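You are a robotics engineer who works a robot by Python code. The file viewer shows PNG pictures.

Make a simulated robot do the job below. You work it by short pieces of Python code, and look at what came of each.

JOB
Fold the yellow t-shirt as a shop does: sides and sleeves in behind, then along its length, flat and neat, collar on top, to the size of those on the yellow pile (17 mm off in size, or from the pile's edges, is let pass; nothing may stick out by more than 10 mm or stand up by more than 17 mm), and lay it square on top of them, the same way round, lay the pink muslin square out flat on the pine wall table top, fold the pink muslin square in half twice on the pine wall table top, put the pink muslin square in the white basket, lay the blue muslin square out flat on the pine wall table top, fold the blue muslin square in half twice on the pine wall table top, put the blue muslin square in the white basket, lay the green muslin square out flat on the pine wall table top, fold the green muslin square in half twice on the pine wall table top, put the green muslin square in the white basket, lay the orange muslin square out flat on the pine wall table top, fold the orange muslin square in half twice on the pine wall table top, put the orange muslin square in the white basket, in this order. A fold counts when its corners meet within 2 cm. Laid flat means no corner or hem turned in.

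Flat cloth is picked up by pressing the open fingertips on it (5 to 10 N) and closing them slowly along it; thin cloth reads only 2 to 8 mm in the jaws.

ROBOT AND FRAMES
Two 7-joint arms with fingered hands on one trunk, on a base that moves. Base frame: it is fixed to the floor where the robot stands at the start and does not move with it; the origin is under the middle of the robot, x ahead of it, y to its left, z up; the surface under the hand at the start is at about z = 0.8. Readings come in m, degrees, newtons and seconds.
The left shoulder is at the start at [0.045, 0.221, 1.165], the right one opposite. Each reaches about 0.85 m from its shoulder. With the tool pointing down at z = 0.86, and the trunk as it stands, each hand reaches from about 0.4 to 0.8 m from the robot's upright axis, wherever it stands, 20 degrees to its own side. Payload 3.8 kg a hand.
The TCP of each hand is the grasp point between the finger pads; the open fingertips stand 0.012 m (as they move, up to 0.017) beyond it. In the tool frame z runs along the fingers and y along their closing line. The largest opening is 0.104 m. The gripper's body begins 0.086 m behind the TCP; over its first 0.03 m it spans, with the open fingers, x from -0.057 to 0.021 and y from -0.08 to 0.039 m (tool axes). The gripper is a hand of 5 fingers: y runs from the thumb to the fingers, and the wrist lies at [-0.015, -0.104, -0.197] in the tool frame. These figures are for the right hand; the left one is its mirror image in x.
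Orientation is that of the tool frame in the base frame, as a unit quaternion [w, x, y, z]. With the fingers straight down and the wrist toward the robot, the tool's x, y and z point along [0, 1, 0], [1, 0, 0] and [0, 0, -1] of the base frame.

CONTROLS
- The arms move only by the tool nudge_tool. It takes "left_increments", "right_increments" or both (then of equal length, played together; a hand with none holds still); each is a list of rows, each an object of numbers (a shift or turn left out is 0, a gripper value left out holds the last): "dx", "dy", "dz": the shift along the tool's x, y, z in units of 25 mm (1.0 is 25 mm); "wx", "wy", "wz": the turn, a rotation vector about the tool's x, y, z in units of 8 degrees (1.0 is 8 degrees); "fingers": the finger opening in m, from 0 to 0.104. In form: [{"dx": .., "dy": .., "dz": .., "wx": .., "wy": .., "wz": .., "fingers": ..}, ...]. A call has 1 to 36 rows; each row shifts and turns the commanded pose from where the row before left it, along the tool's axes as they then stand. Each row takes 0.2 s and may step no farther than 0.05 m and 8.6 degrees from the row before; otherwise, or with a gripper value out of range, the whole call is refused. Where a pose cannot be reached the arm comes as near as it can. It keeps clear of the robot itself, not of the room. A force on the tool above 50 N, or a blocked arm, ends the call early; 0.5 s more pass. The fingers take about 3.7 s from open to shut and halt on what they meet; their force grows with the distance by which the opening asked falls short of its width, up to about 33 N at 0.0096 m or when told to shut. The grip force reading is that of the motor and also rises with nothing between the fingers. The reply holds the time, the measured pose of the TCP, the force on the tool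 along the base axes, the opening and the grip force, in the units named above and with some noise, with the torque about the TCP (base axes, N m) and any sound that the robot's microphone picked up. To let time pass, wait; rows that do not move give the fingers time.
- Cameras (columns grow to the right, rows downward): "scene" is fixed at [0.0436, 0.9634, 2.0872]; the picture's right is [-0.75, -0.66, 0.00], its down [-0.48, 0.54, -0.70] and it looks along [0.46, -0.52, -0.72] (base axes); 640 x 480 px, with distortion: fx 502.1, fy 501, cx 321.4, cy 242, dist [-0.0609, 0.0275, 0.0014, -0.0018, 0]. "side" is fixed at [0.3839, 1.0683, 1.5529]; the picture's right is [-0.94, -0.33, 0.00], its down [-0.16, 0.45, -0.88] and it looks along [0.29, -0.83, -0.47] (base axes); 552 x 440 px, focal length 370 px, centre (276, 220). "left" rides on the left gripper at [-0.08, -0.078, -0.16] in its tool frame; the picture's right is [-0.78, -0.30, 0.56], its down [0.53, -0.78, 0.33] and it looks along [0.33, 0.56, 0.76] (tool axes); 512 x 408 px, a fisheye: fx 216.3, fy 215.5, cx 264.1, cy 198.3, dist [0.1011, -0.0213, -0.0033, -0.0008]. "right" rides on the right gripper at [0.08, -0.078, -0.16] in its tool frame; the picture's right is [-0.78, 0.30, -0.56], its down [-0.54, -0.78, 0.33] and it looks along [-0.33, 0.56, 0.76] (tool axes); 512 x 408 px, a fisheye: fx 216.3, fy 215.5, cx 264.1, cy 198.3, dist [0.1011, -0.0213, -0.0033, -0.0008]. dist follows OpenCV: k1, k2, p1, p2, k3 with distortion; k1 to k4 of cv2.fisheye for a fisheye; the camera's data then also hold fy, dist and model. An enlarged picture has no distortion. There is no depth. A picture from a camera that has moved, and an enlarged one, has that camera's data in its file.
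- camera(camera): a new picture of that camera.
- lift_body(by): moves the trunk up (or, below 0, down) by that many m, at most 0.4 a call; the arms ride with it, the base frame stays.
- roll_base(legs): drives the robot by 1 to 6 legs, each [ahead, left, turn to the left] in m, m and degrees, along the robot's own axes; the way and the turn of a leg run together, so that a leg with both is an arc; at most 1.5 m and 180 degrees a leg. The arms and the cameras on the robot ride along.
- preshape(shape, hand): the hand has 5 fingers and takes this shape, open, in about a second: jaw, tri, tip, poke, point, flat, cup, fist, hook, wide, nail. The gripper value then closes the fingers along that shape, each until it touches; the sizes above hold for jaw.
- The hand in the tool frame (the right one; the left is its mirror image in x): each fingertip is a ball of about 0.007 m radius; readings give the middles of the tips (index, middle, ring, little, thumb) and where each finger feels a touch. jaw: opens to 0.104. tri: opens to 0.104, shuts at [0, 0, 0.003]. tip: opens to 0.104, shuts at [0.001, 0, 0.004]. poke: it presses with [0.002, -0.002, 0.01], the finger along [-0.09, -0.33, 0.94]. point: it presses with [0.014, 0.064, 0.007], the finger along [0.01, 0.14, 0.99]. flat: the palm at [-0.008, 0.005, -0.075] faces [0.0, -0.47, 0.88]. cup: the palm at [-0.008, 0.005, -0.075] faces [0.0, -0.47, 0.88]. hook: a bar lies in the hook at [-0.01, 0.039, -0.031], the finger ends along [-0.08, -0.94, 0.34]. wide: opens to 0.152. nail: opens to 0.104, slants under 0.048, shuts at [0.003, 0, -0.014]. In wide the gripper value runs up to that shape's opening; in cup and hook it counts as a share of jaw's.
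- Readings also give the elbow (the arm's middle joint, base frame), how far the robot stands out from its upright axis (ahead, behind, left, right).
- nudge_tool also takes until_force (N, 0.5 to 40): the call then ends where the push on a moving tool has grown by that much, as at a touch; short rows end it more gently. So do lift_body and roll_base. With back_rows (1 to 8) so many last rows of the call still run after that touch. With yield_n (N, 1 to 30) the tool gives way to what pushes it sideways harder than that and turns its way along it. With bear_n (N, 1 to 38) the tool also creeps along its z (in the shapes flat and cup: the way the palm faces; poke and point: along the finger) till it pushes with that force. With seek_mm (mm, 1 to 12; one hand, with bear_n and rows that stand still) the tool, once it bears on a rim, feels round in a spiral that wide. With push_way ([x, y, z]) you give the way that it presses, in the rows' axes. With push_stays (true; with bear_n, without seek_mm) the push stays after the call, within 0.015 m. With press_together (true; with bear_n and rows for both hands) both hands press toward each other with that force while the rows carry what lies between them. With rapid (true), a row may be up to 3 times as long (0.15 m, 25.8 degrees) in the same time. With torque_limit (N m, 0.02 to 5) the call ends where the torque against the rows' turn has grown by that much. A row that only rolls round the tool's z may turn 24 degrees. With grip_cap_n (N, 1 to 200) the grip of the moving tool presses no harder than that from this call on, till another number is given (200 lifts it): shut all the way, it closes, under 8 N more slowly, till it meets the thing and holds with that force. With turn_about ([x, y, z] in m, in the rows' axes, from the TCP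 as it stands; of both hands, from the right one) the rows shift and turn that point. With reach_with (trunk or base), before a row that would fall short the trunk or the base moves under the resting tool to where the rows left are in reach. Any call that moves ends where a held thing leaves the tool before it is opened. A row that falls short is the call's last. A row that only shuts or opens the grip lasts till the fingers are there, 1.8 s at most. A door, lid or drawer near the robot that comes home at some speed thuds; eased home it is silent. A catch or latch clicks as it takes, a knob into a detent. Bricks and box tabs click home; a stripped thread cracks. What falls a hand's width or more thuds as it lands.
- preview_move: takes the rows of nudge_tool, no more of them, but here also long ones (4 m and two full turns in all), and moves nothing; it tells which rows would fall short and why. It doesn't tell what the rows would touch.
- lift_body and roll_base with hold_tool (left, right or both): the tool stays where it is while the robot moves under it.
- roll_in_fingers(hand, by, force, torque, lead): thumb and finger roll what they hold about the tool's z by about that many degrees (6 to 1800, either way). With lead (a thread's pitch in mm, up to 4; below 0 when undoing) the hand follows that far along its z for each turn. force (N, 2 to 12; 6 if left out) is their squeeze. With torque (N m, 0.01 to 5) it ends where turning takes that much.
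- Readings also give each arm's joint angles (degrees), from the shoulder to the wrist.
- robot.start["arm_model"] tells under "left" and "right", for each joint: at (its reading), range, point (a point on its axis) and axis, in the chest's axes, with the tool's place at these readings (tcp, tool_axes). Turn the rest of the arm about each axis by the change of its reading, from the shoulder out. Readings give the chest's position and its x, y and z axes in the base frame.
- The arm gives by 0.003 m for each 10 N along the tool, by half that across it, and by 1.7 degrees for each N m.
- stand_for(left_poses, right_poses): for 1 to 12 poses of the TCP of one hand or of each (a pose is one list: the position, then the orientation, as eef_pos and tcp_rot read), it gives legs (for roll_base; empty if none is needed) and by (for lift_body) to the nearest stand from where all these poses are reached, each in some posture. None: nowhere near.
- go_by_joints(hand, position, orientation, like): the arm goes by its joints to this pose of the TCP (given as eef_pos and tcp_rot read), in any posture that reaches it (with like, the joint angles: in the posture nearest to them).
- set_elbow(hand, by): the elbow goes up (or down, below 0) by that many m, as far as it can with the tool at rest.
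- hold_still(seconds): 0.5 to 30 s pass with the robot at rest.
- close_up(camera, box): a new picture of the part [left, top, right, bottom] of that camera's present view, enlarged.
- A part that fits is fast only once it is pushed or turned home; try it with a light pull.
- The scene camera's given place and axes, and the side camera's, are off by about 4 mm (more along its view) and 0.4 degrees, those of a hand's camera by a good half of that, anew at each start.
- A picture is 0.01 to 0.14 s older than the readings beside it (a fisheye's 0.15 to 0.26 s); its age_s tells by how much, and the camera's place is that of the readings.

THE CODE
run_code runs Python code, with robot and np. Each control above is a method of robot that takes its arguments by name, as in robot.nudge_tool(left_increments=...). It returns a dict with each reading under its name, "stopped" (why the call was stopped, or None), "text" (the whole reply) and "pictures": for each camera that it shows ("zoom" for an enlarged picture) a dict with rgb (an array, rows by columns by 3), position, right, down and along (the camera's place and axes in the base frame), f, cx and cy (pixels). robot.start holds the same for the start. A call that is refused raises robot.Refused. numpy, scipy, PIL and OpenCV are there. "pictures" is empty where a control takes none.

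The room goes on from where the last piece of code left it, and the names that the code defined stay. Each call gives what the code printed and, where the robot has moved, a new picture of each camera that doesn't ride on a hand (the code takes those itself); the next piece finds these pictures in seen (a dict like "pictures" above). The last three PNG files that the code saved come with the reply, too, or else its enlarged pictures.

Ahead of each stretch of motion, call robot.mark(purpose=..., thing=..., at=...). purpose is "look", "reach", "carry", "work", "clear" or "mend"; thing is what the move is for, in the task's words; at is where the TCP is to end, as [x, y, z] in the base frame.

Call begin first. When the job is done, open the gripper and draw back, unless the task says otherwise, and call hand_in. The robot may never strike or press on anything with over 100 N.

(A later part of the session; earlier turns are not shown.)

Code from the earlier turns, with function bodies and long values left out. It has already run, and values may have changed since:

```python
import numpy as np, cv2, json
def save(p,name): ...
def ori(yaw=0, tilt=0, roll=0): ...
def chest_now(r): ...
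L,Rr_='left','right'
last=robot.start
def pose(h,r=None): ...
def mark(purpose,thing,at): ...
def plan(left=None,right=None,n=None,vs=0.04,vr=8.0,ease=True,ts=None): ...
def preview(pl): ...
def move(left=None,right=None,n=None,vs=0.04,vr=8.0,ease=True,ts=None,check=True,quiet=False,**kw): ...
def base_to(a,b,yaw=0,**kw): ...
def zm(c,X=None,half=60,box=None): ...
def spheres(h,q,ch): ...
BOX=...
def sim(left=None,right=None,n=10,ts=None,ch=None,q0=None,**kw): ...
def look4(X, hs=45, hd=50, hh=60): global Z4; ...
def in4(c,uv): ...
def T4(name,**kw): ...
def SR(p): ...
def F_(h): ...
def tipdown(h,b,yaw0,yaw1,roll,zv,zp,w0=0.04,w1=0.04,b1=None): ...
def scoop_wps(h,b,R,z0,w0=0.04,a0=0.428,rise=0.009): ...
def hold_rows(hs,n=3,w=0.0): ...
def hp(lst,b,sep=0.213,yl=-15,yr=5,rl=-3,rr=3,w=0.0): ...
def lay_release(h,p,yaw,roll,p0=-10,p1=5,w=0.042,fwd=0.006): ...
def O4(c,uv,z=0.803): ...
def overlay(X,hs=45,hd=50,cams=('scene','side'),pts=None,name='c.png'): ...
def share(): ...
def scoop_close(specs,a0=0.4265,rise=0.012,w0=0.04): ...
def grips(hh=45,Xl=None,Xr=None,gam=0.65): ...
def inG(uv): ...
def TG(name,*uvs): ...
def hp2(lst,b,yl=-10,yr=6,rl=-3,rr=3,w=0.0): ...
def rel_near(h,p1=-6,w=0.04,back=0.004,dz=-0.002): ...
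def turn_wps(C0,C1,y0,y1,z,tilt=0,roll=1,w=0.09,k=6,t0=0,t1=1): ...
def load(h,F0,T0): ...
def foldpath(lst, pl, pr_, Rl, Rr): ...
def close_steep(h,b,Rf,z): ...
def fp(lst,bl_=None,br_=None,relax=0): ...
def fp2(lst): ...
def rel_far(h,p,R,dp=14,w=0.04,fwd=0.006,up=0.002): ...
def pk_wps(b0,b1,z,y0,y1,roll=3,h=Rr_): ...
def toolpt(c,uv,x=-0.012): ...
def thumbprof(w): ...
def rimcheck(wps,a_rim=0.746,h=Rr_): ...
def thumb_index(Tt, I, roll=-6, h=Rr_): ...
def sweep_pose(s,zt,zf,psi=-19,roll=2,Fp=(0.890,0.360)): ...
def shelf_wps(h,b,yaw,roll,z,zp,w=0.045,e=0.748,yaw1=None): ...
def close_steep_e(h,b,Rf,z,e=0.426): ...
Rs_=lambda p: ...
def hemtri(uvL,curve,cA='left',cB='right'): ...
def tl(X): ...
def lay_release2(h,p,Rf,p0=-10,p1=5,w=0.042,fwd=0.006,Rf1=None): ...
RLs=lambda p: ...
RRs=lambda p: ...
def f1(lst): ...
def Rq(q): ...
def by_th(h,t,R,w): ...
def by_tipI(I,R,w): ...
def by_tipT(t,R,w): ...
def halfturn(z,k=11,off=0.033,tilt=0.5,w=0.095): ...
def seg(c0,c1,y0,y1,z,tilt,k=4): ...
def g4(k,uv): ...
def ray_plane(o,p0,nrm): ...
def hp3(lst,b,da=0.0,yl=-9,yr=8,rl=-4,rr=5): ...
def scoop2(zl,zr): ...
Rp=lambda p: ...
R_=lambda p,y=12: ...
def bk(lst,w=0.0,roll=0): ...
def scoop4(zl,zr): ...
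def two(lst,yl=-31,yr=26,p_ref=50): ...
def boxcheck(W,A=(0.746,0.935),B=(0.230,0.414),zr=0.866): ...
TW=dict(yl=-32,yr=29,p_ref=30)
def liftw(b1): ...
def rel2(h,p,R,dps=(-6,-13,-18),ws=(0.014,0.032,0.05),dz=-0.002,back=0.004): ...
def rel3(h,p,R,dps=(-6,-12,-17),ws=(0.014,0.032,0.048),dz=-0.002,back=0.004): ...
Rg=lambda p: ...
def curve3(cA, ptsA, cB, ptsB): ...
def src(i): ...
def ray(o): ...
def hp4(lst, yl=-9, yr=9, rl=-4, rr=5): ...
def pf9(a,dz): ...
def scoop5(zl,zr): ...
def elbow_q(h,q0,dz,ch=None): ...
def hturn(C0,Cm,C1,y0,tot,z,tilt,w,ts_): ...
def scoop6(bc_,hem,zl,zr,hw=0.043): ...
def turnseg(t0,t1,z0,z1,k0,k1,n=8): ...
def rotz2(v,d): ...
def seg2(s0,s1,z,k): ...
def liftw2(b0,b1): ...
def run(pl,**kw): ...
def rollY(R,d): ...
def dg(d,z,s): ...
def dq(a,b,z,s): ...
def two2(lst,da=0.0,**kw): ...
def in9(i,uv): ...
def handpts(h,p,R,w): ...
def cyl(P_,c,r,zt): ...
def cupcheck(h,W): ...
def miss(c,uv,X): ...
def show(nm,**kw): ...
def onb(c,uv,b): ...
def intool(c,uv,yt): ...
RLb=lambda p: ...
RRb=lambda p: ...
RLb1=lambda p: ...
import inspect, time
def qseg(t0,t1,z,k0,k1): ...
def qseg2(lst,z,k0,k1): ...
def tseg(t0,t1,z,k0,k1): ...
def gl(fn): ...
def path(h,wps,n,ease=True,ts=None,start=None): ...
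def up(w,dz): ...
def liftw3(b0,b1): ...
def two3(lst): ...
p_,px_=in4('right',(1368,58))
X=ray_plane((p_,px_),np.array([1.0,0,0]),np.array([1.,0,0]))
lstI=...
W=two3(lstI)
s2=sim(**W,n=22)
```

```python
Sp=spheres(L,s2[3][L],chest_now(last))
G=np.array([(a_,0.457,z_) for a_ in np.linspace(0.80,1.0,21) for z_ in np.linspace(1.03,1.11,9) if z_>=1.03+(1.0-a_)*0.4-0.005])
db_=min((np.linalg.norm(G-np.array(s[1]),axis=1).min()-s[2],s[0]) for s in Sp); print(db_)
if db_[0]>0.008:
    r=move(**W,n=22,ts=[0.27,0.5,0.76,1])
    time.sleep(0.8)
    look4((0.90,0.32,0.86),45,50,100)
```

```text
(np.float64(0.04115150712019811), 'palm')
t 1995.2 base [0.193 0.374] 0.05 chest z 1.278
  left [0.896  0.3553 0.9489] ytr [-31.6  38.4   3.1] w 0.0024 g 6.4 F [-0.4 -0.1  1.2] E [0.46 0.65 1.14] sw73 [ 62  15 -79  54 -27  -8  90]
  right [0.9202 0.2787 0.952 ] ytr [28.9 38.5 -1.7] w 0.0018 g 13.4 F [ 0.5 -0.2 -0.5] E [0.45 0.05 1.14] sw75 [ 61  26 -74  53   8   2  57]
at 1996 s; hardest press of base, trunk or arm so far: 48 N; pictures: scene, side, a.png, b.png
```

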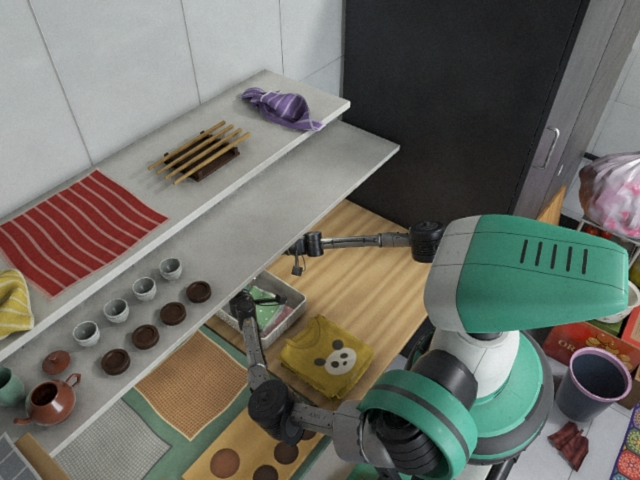

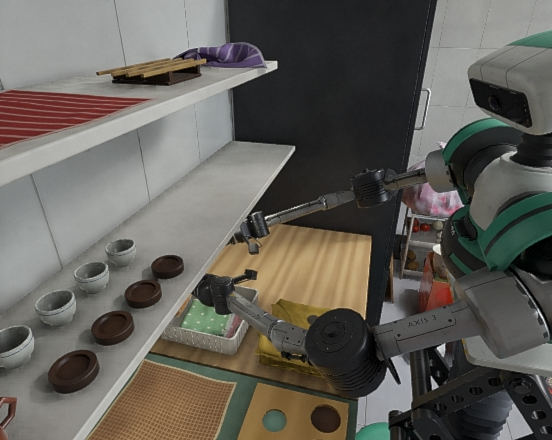

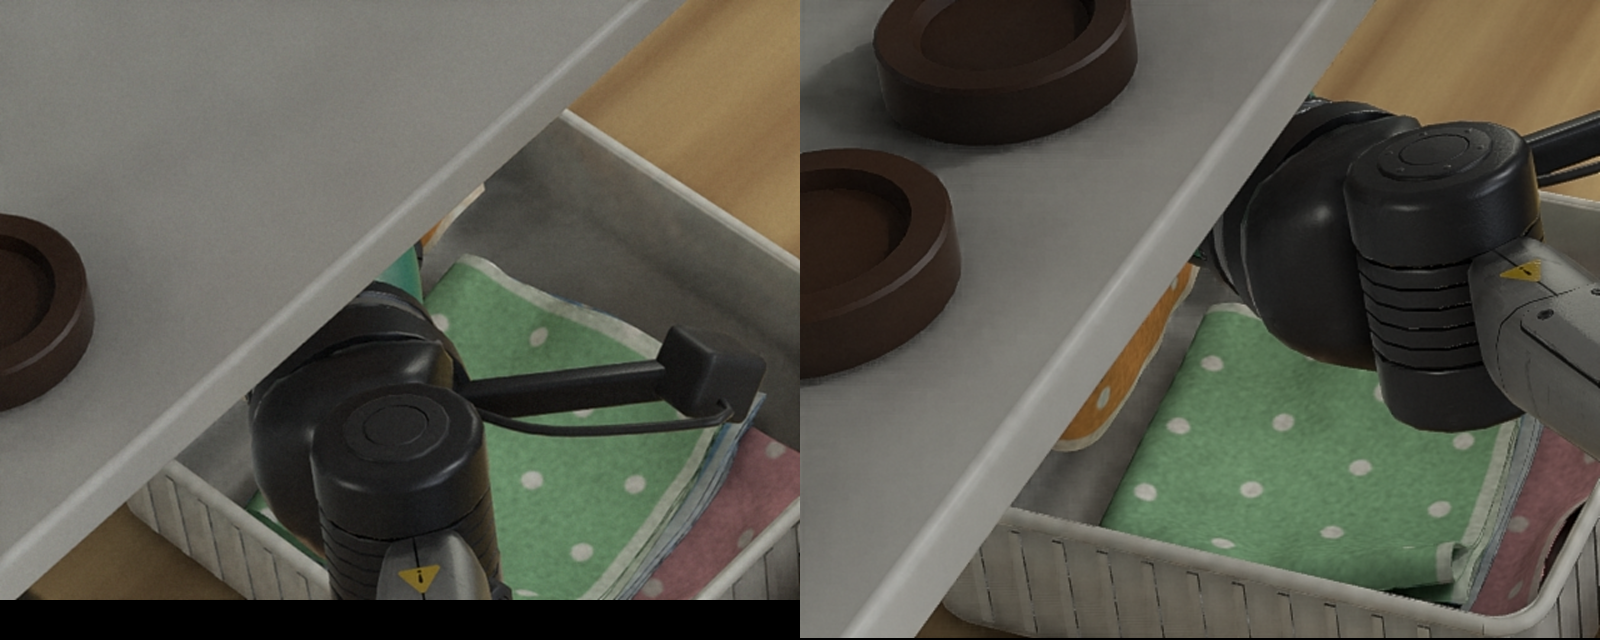

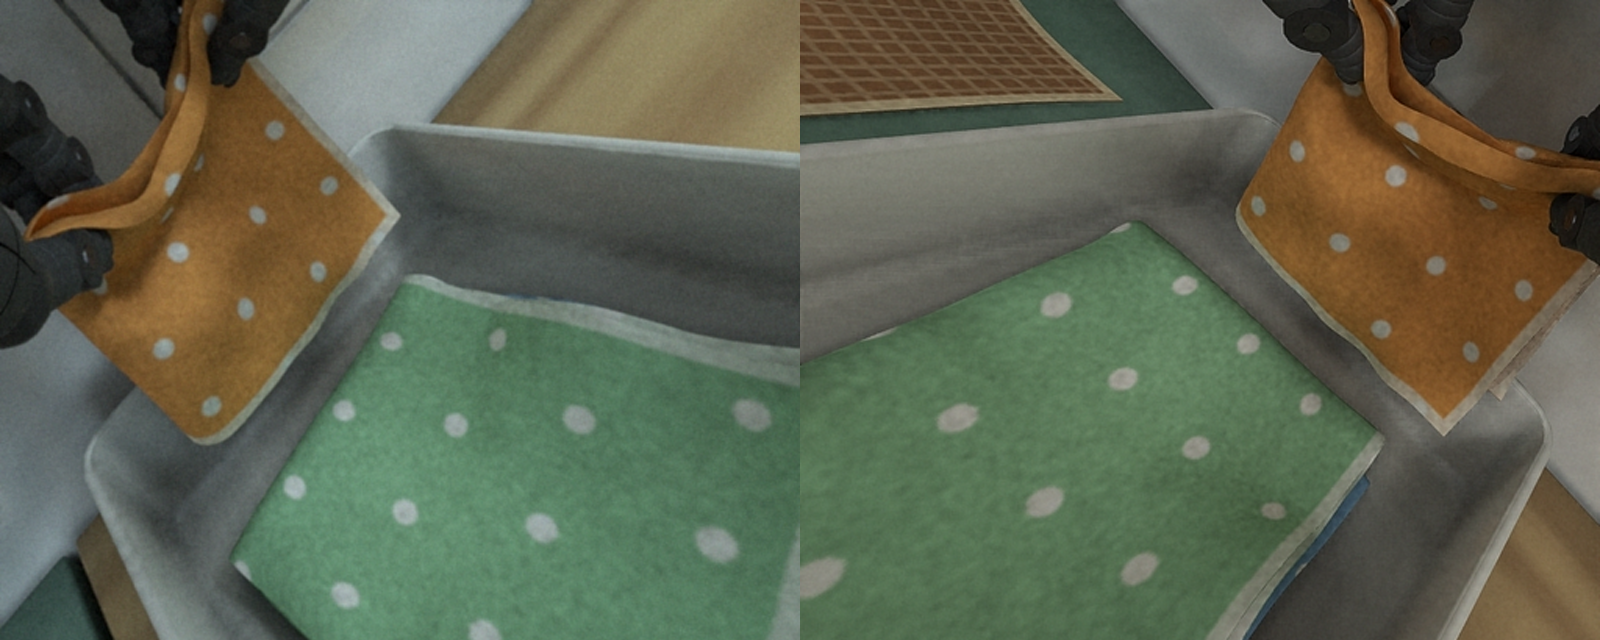

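```python
pc=(pose(L)[0]+pose(Rr_)[0])/2
XR=T4('FB',left=(401,215),right=(1444,436),scene=(486,187)); XL=T4('foldL',left=(207,445),right=(1238,218),side=(1075,450)); XM=T4('dot mid',left=(318,271),right=(1380,329)); T4('dot r',left=(329,185),right=(1471,352)); T4('dot l',left=(211,405),right=(1258,205))
T4('green FR',left=(408,278),right=(1383,437),scene=(463,258)); T4('green FL',left=(232,558),right=(1138,222))
print((XR-pc).round(3),(XL-pc).round(3))
O4('right',(1503,400),0.85); O4('right',(1492,392),0.853)
O4('left',(386,125),0.864); O4('right',(1551,430),0.864); O4('left',(86,462),0.864); O4('left',(130,392),0.864); O4('right',(1520,383),0.864)
```

```text
FB [0.9254 0.253  0.8387] [array([-3.9,  1.1]), array([3.9, 0.5]), array([4.3, 5.1])]
foldL [0.9178 0.3765 0.8444] [array([0.3, 1.6]), array([ 6.2, -2.6]), array([4.8, 3.9])]
dot mid [0.9083 0.3006 0.8645] [array([0.2, 0.1]), array([ 0.1, -0.2])]
dot r [0.9186 0.2703 0.8782] [array([-0.3, -0.2]), array([-0.2,  0.3])]
dot l [0.8991 0.3644 0.87  ] [array([0.8, 0.5]), array([ 0.6, -0.6])]
green FR [0.9226 0.2705 0.8181] [array([-4.1,  1.6]), array([3.3, 0.4]), array([5.2, 3.4])]
green FL [0.8916 0.3958 0.8308] [array([1.1, 0.8]), array([ 0.9, -0.8])]
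[ 0.017 -0.064 -0.112] [ 0.01   0.06  -0.106]
right (1503, 400) [0.9481 0.2459 0.85  ]
right (1492, 392) [0.9429 0.2521 0.853 ]
left (386, 125) [0.9356 0.2233 0.864 ]
right (1551, 430) [0.9401 0.2249 0.864 ]
left (86, 462) [0.941  0.4144 0.864 ]
left (130, 392) [0.9495 0.3837 0.864 ]
right (1520, 383) [0.9457 0.2462 0.864 ]
at 1996 s; hardest press of base, trunk or arm so far: 48 N; pictures: none, as the robot has not moved
```

```python
lstL=[(0.9045,0.324,0.936,40,0.078,0.0105),(0.8865,0.325,0.924,39,0.079,0.0065),(0.8655,0.325,0.912,37,0.08,0.0025),(0.845,0.324,0.896,34,0.081,0.001),(0.8295,0.323,0.877,31,0.081,-0.0005),(0.8185,0.323,0.858,29,0.081,-0.0015)]
W=two3(lstL)
Wr_={h:W[h]+rel3(h,*W[h][-1][:2],ws=(0.014,0.03,0.044)) for h in W}
rimcheck(Wr_['right'][-5:]); rimcheck(Wr_['left'][-5:],h=L); boxcheck({h:Wr_[h][-5:] for h in Wr_},A=(0.745,0.94),B=(0.229,0.417))
s2=sim(**Wr_,n=24); print({k:v for k,v in s2[2].items() if v[0]<0.05})
```

```text
[0.829 0.283 0.878] p31 rim 0.048 shelf 0.092 pile 0.051
[0.817 0.283 0.859] p29 rim 0.027 shelf 0.107 pile 0.034
[0.811 0.28  0.855] p23 rim 0.022 shelf 0.091 pile 0.043
[0.803 0.276 0.854] p17 rim 0.014 shelf 0.074 pile 0.054
[0.794 0.272 0.855] p12 rim 0.005 shelf 0.060 pile 0.049
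[0.828 0.362 0.875] p31 rim 0.046 shelf 0.092 pile 0.048
[0.818 0.362 0.856] p29 rim 0.027 shelf 0.107 pile 0.031
[0.813 0.365 0.852] p23 rim 0.023 shelf 0.090 pile 0.040
[0.804 0.369 0.851] p17 rim 0.015 shelf 0.073 pile 0.051
[0.796 0.373 0.852] p12 rim 0.006 shelf 0.059 pile 0.051
[0.829 0.283 0.878]  left 0.023(3) right 0.022(3)
[0.817 0.283 0.859]  left 0.009(3) right 0.007(3)
[0.811 0.28  0.855]  left 0.009(3) right 0.008(3)
[0.803 0.276 0.854]  left 0.011(3) right 0.009(3)
[0.794 0.272 0.855]  left 0.012(3) right 0.010(3)
err {'left': 0.0002, 'right': 0.0001} arm-arm (0.037, 'cam', 'cam', 23) {('left', 'basket'): (0.018, 'knuck', 22), ('left', 'pile'): (0.033, 'flange', 14), ('right', 'shelf'): (0.032, 'wrist', 0), ('right', 'basket'): (0.021, 'knuck', 20)}
   left [  85.   14. -128.   66.   26.  -12.   89.] sw120 E [0.5  0.65 1.22]
   right [  77.   35. -111.   74.   43.  -13.   53.] sw106 E [0.46 0.01 1.2 ]
{('left', 'shelf'): (0.035, 'wrist', 0), ('left', 'basket'): (0.018, 'knuck', 22), ('left', 'pile'): (0.033, 'flange', 14), ('right', 'shelf'): (0.032, 'wrist', 0), ('right', 'basket'): (0.021, 'knuck', 20), ('right', 'pile'): (0.046, 'flange', 15)}
at 1996 s; hardest press of base, trunk or arm so far: 48 N; pictures: none, as the robot has not moved
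```

```python
W=two3(lstL[:4])
r=move(**W,n=16,ts=[0.25,0.52,0.77,1])
time.sleep(0.5)
look4((0.885,0.32,0.84),45,50,100)
```

```text
t 1999.4 base [0.193 0.374] 0.05 chest z 1.278
  left [0.842  0.363  0.8938] ytr [-32.1  33.5   0.4] w 0.0024 g 6.1 F [ 0.1 -0.   1.1] E [0.45 0.67 1.12] sw78 [ 58  21 -84  63 -24 -12  93]
  right [0.8459 0.283  0.8967] ytr [29.4 33.8  0.9] w 0.0018 g 14.0 F [ 1.  -0.2 -0.6] E [0.41 0.02 1.11] sw71 [ 49  33 -68  69   7  -5  53]
at 2000 s; hardest press of base, trunk or arm so far: 48 N; pictures: scene, side, a.png, b.png
```

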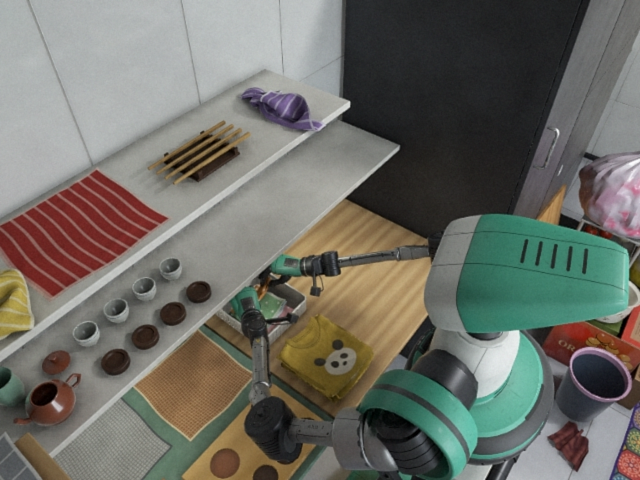

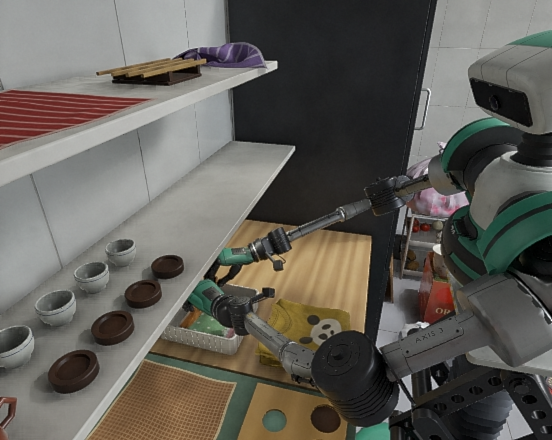

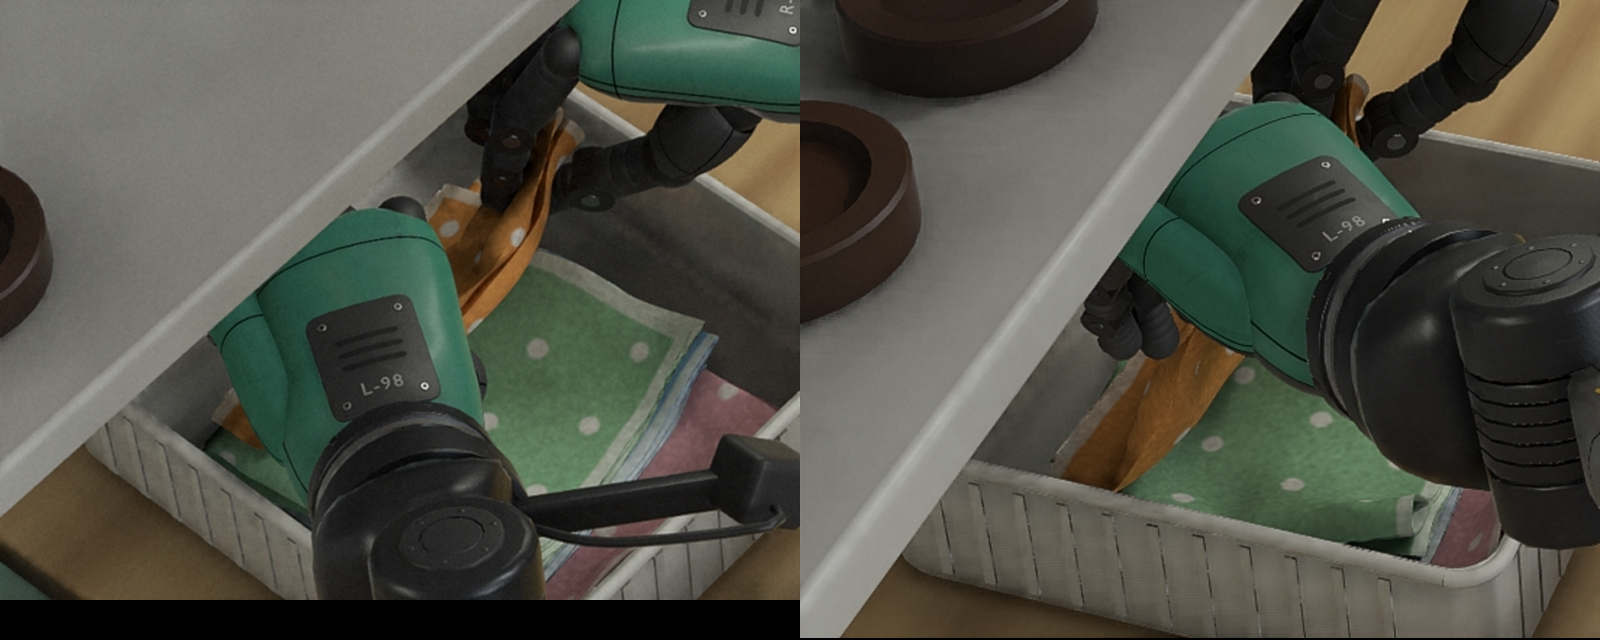

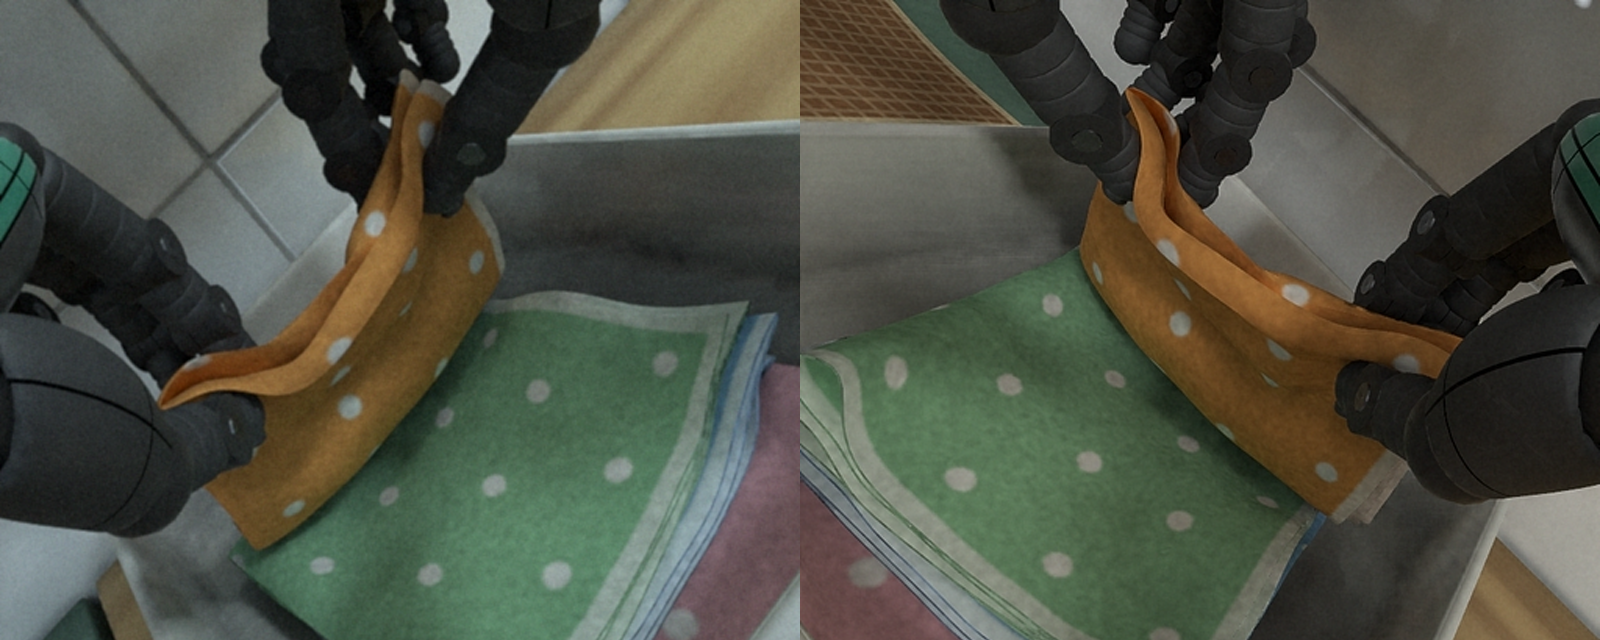

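```python
W=two3(lstL[4:])
r=move(**W,n=7)
time.sleep(0.5)
look4((0.865,0.315,0.83),42,46,100)
p_=zm('scene',(0.915,0.265,0.828),12); save(cv2.resize((255*(p_['rgb']/255.)**0.7).astype(np.uint8),(900,675),interpolation=cv2.INTER_CUBIC),'c.png')
```

```text
t 2001.5 base [0.193 0.374] 0.05 chest z 1.278
  left [0.8181 0.3611 0.8564] ytr [-32.2  29.   -2.7] w 0.0024 g 6.4 F [-0.2  0.1  1. ] E [0.45 0.67 1.12] sw80 [ 58  21 -88  63 -19 -12  92]
  right [0.8172 0.2821 0.8589] ytr [28.7 29.2  3.4] w 0.0018 g 13.4 F [ 0.9 -0.3 -0.3] E [0.4  0.01 1.1 ] sw73 [ 46  34 -70  71   9  -7  54]
at 2002 s; hardest press of base, trunk or arm so far: 48 N; pictures: scene, side, a.png, b.png, c.png
```

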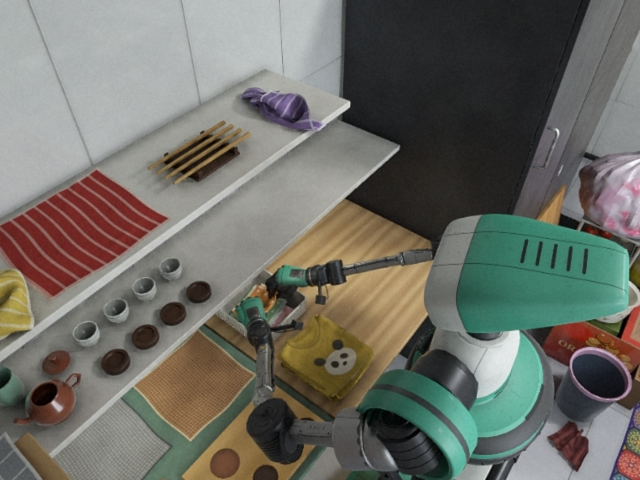

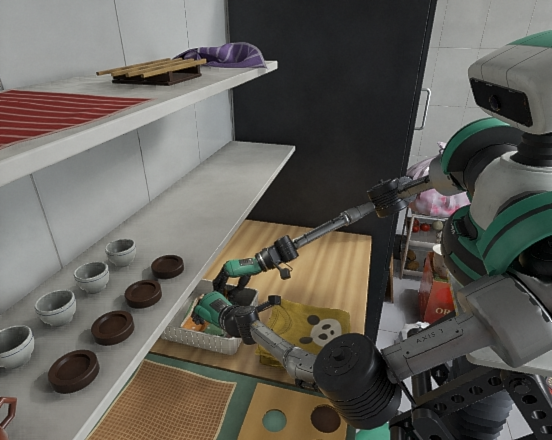

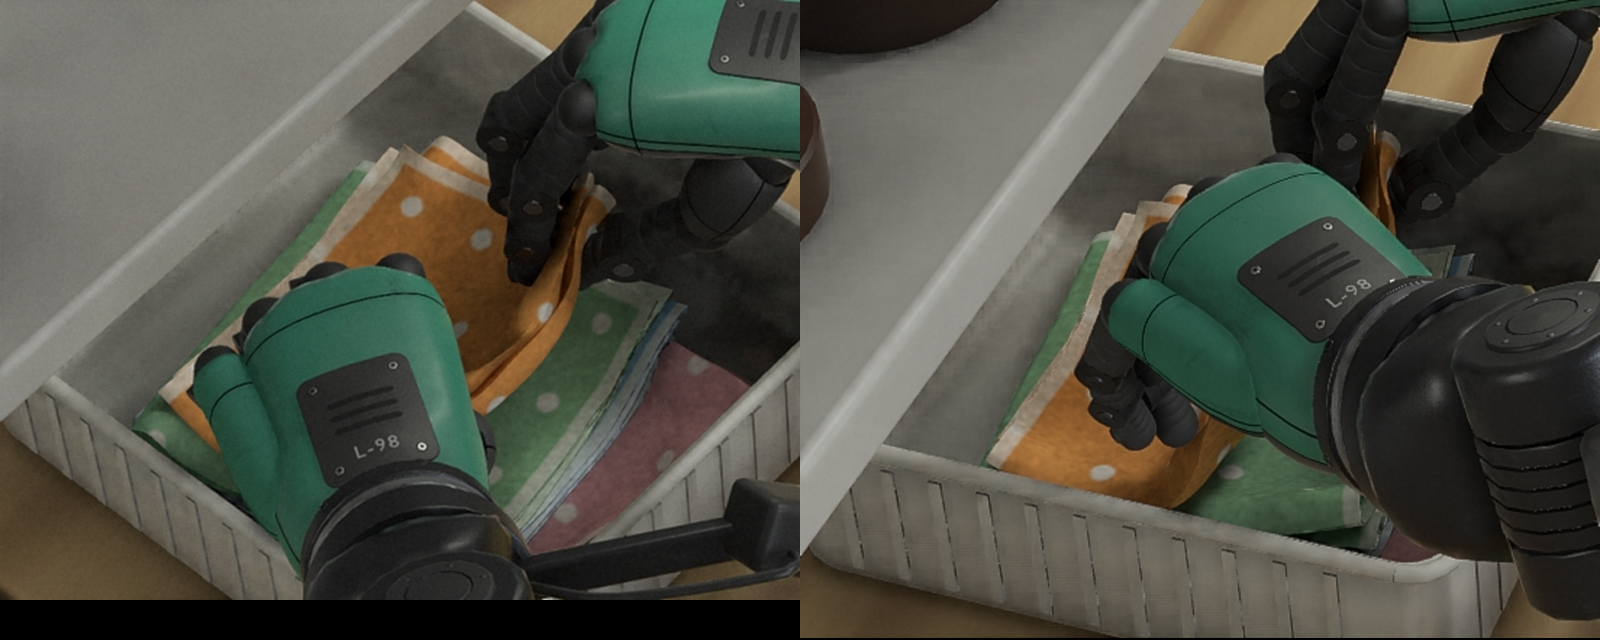

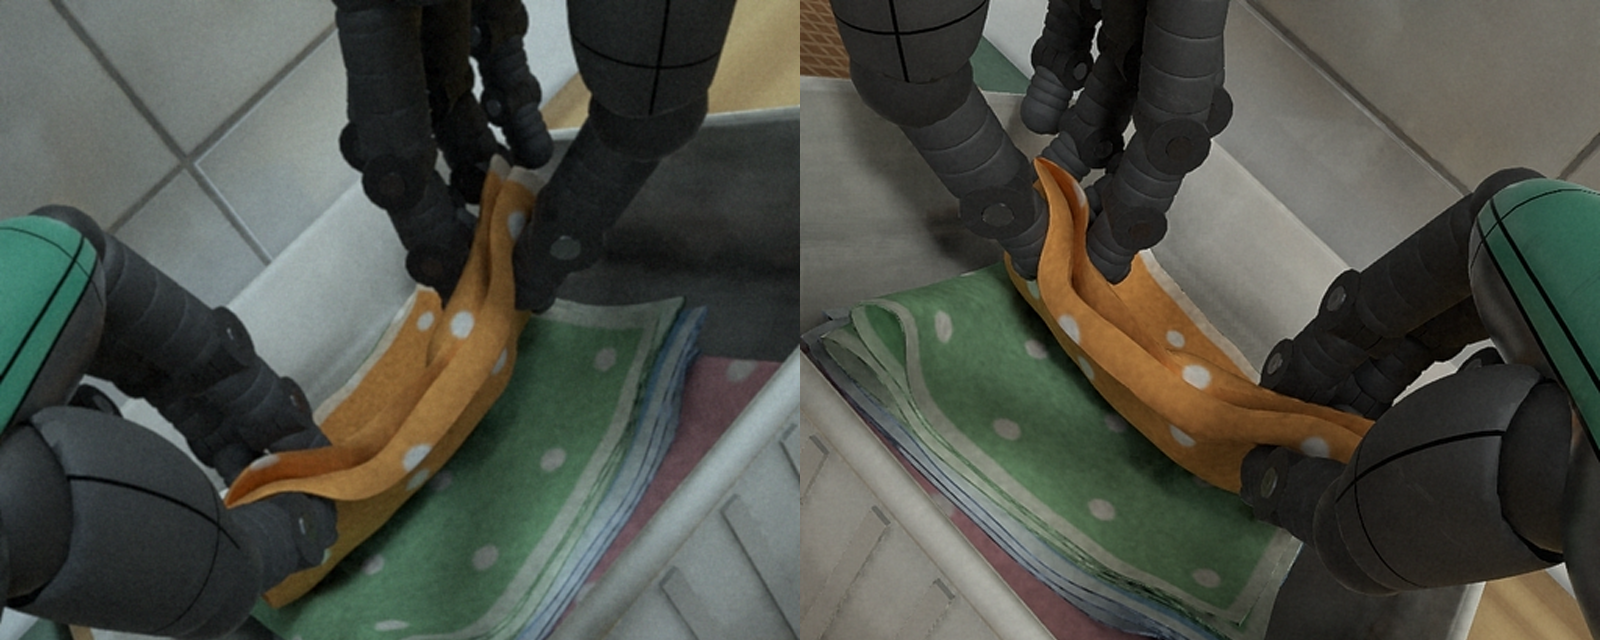

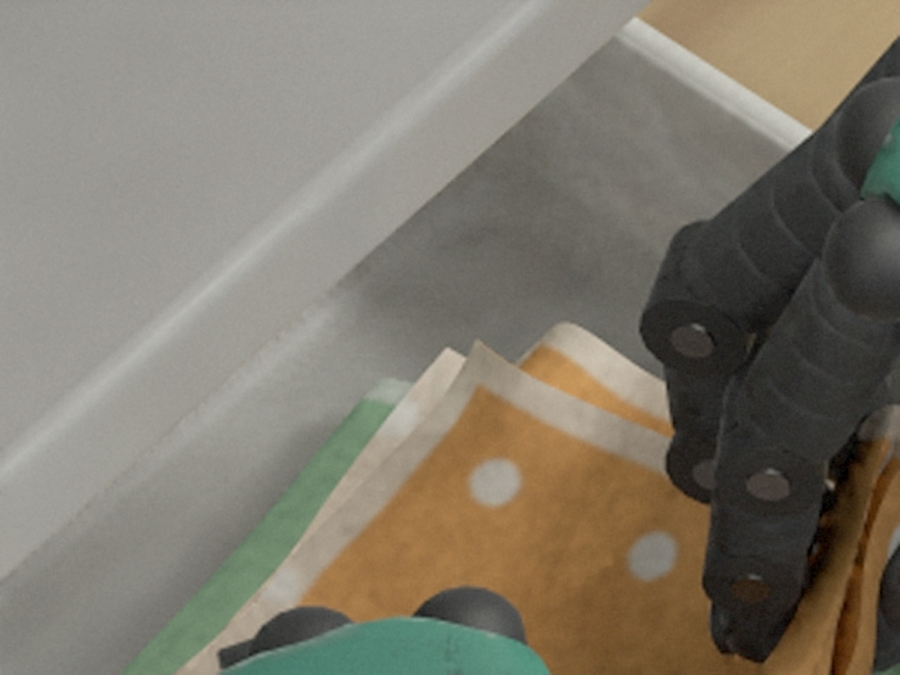

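```python
look4((0.908,0.268,0.828),9,8,30)
im=[cv2.resize((255*(Z4[c]['rgb']/255.)**0.65).astype(np.uint8),(800,int(round(800*Z4[c]['rgb'].shape[0]/Z4[c]['rgb'].shape[1]))),interpolation=cv2.INTER_CUBIC) for c in ('scene','side')]
save(np.hstack([np.pad(i,((0,640-i.shape[0]),(0,0),(0,0))) for i in im]),'a.png')
```

```text
at 2002 s; hardest press of base, trunk or arm so far: 48 N; pictures: b.png, a.png
```

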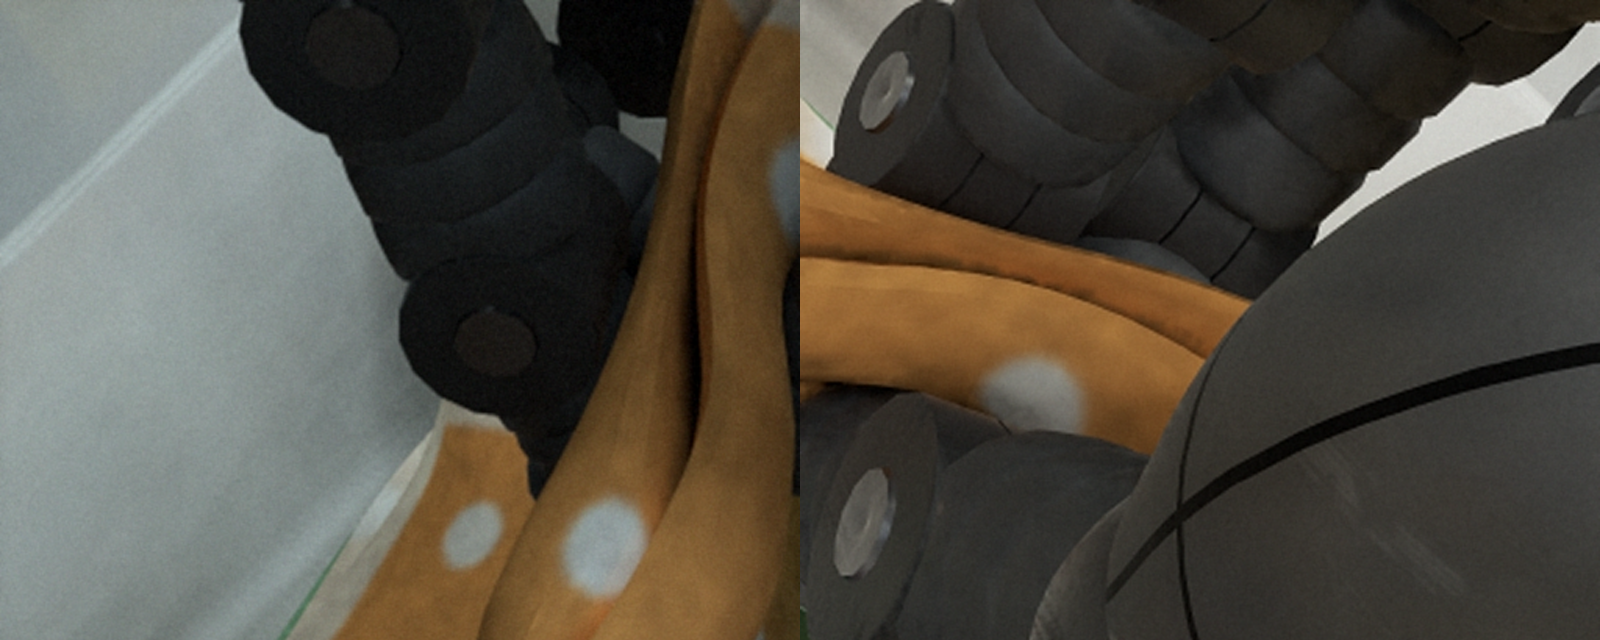

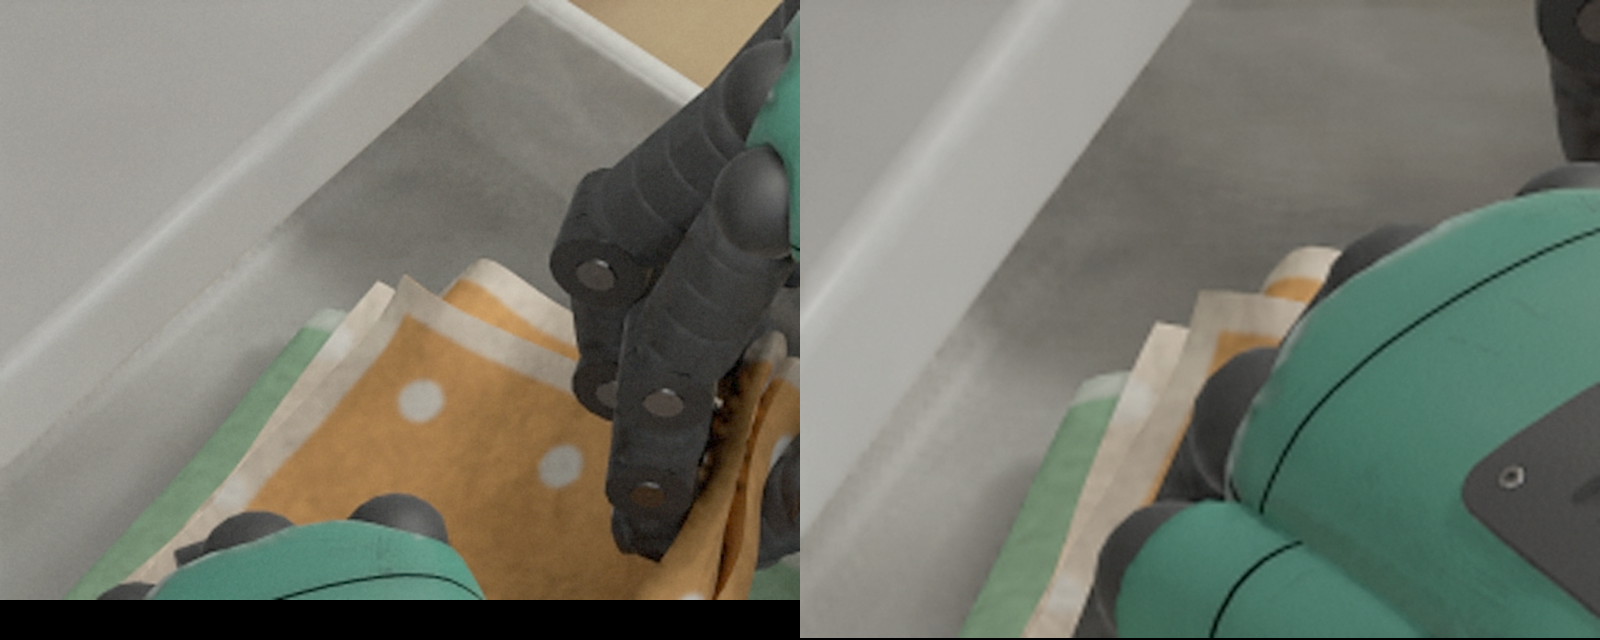

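```python
FB=T4('FB',scene=(380,282),side=(1155,322)); NB=T4('NB',scene=(405,275),side=(1200,292)); AR=T4('NT arch',scene=(483,260),side=(1305,248)); T4('NT side',scene=(442,297),side=(1262,290)); T4('green FR',scene=(322,312),side=(1095,375)); T4('dot',scene=(420,400),left=(473,536))
print(np.linalg.norm(FB-NB),np.linalg.norm(FB-AR))
O4('scene',(570,315),AR[2])
```

```text
FB [0.9196 0.2625 0.8218] [array([-0.1, -0.1]), array([1.3, 0.5])]
NB [0.9128 0.2624 0.8284] [array([0.8, 0.9]), array([ 0.2, -0.3])]
NT arch [0.9025 0.2535 0.831 ] [array([2. , 2.3]), array([-1.6, -1.6])]
NT side [0.9027 0.2641 0.832 ] [array([-0.3, -0.3]), array([1.6, 0.7])]
green FR [0.9232 0.2731 0.8211] [array([0.6, 0.7]), array([ 0.4, -0.2])]
dot [0.9009 0.2729 0.8149] [array([ 2.5, -1.8]), array([-2. ,  3.5])]
0.00947964177763298 0.021428873418951538
scene (570, 315) [0.8833 0.2533 0.831 ]
at 2002 s; hardest press of base, trunk or arm so far: 48 N; pictures: none, as the robot has not moved
```

```python
Wrel={h:rel3(h,*W[h][-1][:2],dps=(-5,-10,-14),ws=(0.014,0.03,0.042),dz=-0.002,back=0.002) for h in W}
rimcheck(Wrel['right']); rimcheck(Wrel['left'],h=L); boxcheck(Wrel,A=(0.745,0.94),B=(0.229,0.417))
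s2=sim(**Wrel,n=10); print({k:v for k,v in s2[2].items() if v[0]<0.05})
if s2[1][0]>0.004 and max(s2[0].values())<0.001:
    mark('clear','orange muslin square',Wrel['right'][-1][0])
    r=move(**Wrel,n=10,ease=False)
    time.sleep(0.6)
    look4((0.84,0.32,0.83),46,50,110)
```

```text
[0.811 0.28  0.855] p24 rim 0.021 shelf 0.095 pile 0.040
[0.804 0.276 0.853] p19 rim 0.013 shelf 0.082 pile 0.049
[0.797 0.273 0.853] p15 rim 0.006 shelf 0.070 pile 0.049
[0.813 0.365 0.852] p24 rim 0.022 shelf 0.094 pile 0.038
[0.805 0.369 0.85 ] p19 rim 0.014 shelf 0.081 pile 0.046
[0.799 0.372 0.85 ] p15 rim 0.008 shelf 0.070 pile 0.051
[0.811 0.28  0.855]  left 0.009(3) right 0.008(3)
[0.804 0.276 0.853]  left 0.010(3) right 0.009(3)
[0.797 0.273 0.853]  left 0.011(3) right 0.009(3)
err {'left': 0, 'right': 0} arm-arm (0.042, 'cam', 'cam', 9) {('left', 'basket'): (0.018, 'knuck', 6), ('right', 'basket'): (0.02, 'knuck', 8)}
   left [  80.   17. -121.   66.   16.  -13.   90.] sw113 E [0.49 0.66 1.2 ]
   right [  70.   36. -103.   74.   36.  -13.   53.] sw99 E [0.45 0.01 1.18]
{('left', 'basket'): (0.018, 'knuck', 6), ('left', 'pile'): (0.035, 'flange', 0), ('right', 'basket'): (0.02, 'knuck', 8), ('right', 'pile'): (0.047, 'flange', 0)}
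t 2003.9 base [0.193 0.374] 0.05 chest z 1.278
  left [0.7987 0.3722 0.8503] ytr [-31.7  15.3  -2.6] w 0.0409 g 0.1 F [0.4 0.2 1. ] E [0.49 0.66 1.2 ] sw112 [  80   18 -120   66   17  -14   89]
  right [0.7971 0.2736 0.8545] ytr [28.9 15.2  3.6] w 0.0395 g 0.0 F [ 0.8  0.  -0.3] E [0.45 0.01 1.18] sw101 [  72   36 -106   74   33  -12   59]
at 2004 s; hardest press of base, trunk or arm so far: 48 N; pictures: scene, side, a.png, b.png
```

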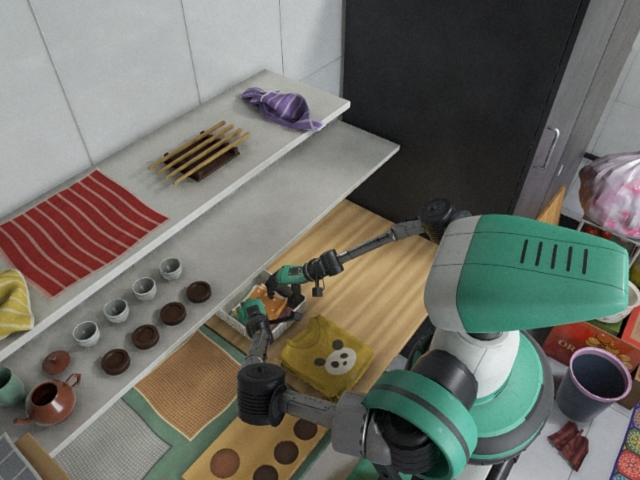

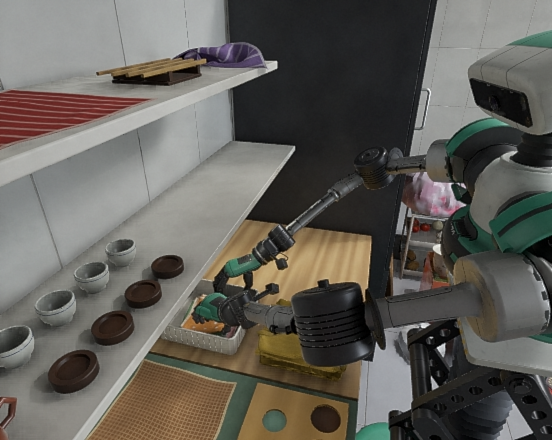

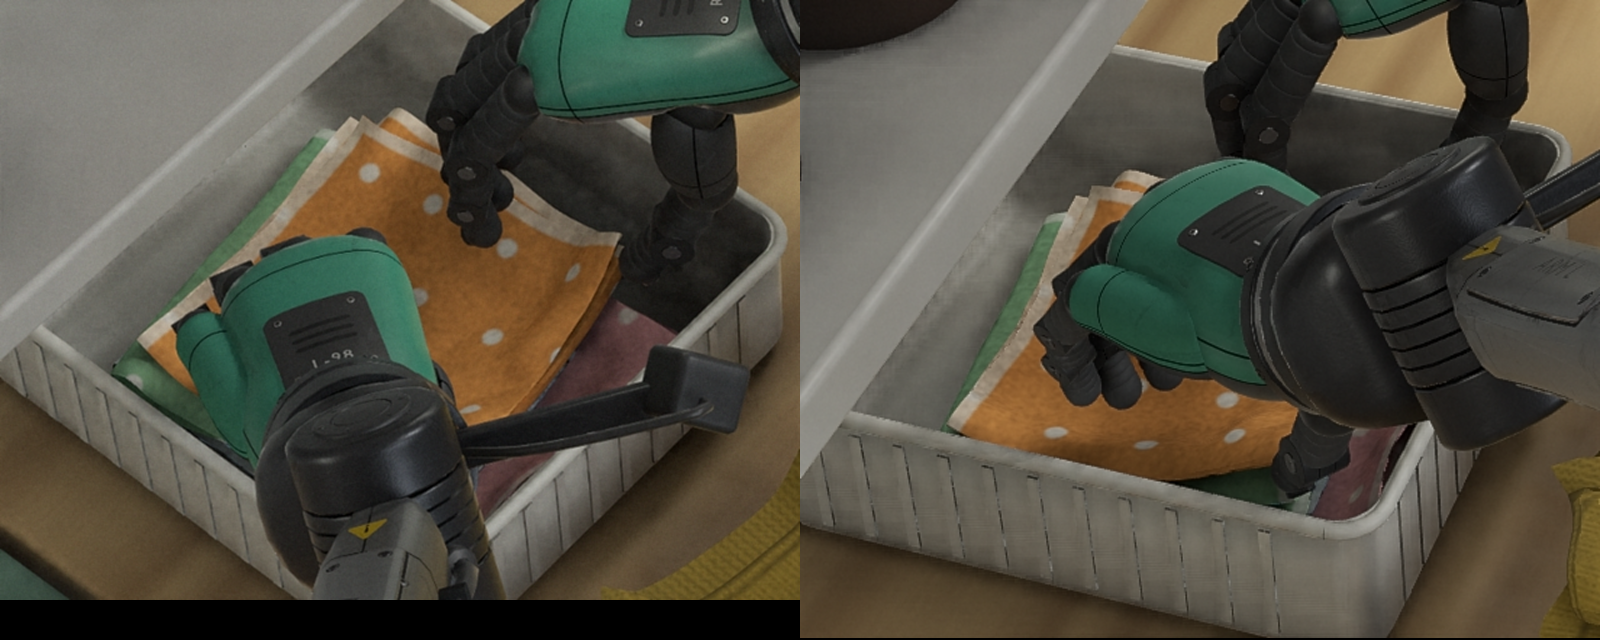

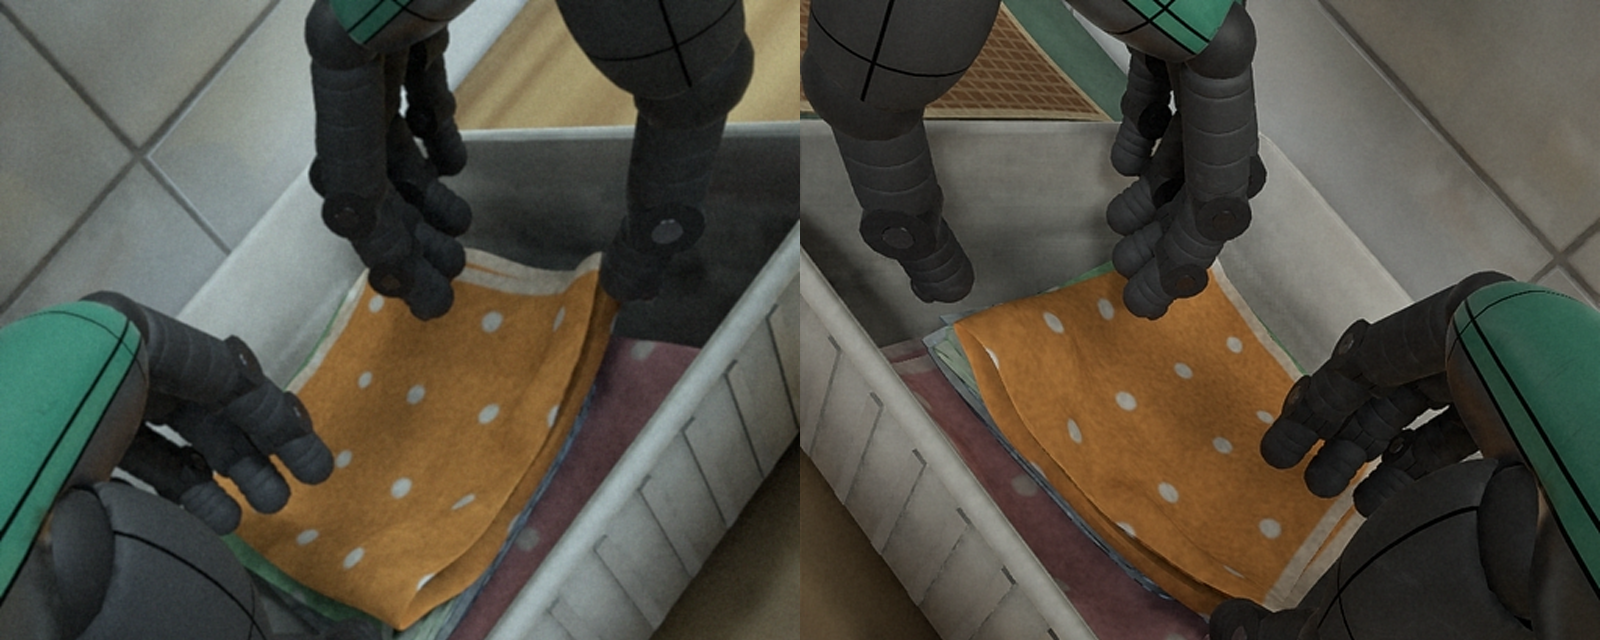

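```python
Wl=[((0.799,0.373,0.88),ori(-31,17,-2),0.044),((0.772,0.385,0.925),ori(-28,26,-1),0.044)]
Wr=[((0.797,0.272,0.885),ori(28,17,3),0.044),((0.77,0.235,0.925),ori(24,28,2),0.044)]
s=sim(left=Wl,right=Wr,n=10); print({k:v for k,v in s[2].items() if v[0]<0.05}); rimcheck(Wr); rimcheck(Wl,h=L)
mark('clear','orange muslin square',(0.62,0.20,0.95))
r=move(left=Wl,right=Wr,n=9)
time.sleep(0.4)
look4((0.85,0.315,0.83),34,36,70)
p_=zm('right',(0.905,0.258,0.826),22); q_=zm('left',(0.905,0.258,0.826),22)
save(np.hstack([cv2.resize((255*(x['rgb']/255.)**0.7).astype(np.uint8),(800,640),interpolation=cv2.INTER_CUBIC) for x in (q_,p_)]),'c.png')
```

```text
err {'left': 0.0001, 'right': 0} arm-arm (0.041, 'cam', 'cam', 0) {('left', 'basket'): (0.026, 'knuck', 0), ('right', 'basket'): (0.031, 'knuck', 0)}
   left [  77.   33. -107.   91.   -3.  -31.   95.] sw97 E [0.46 0.73 1.2 ]
   right [ 53.  53. -78.  97.   1. -21.  73.] sw84 E [ 0.37 -0.06  1.16]
{('left', 'basket'): (0.026, 'knuck', 0), ('right', 'basket'): (0.031, 'knuck', 0)}
[0.797 0.272 0.885] p17 rim 0.022 shelf 0.056 pile 0.056
[0.77  0.235 0.925] p28 rim 0.051 shelf 0.085 pile 0.048
[0.799 0.373 0.88 ] p17 rim 0.019 shelf 0.055 pile 0.057
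[0.772 0.385 0.925] p26 rim 0.053 shelf 0.074 pile 0.051
t 2006.2 base [0.193 0.374] 0.05 chest z 1.277
  left [0.7717 0.3848 0.9252] ytr [-28.1  26.   -1.1] w 0.0434 g 0.0 F [0.2 0.2 1.2] E [0.46 0.73 1.2 ] sw98 [  77   33 -108   91   -3  -30   95]
  right [0.7693 0.2351 0.9246] ytr [24.2 27.9  1.8] w 0.042 g 0.0 F [ 0.8 -0.2 -0.5] E [ 0.37 -0.06  1.16] sw84 [ 53  53 -78  97   1 -21  72]
at 2006 s; hardest press of base, trunk or arm so far: 48 N; pictures: scene, side, a.png, b.png, c.png
```

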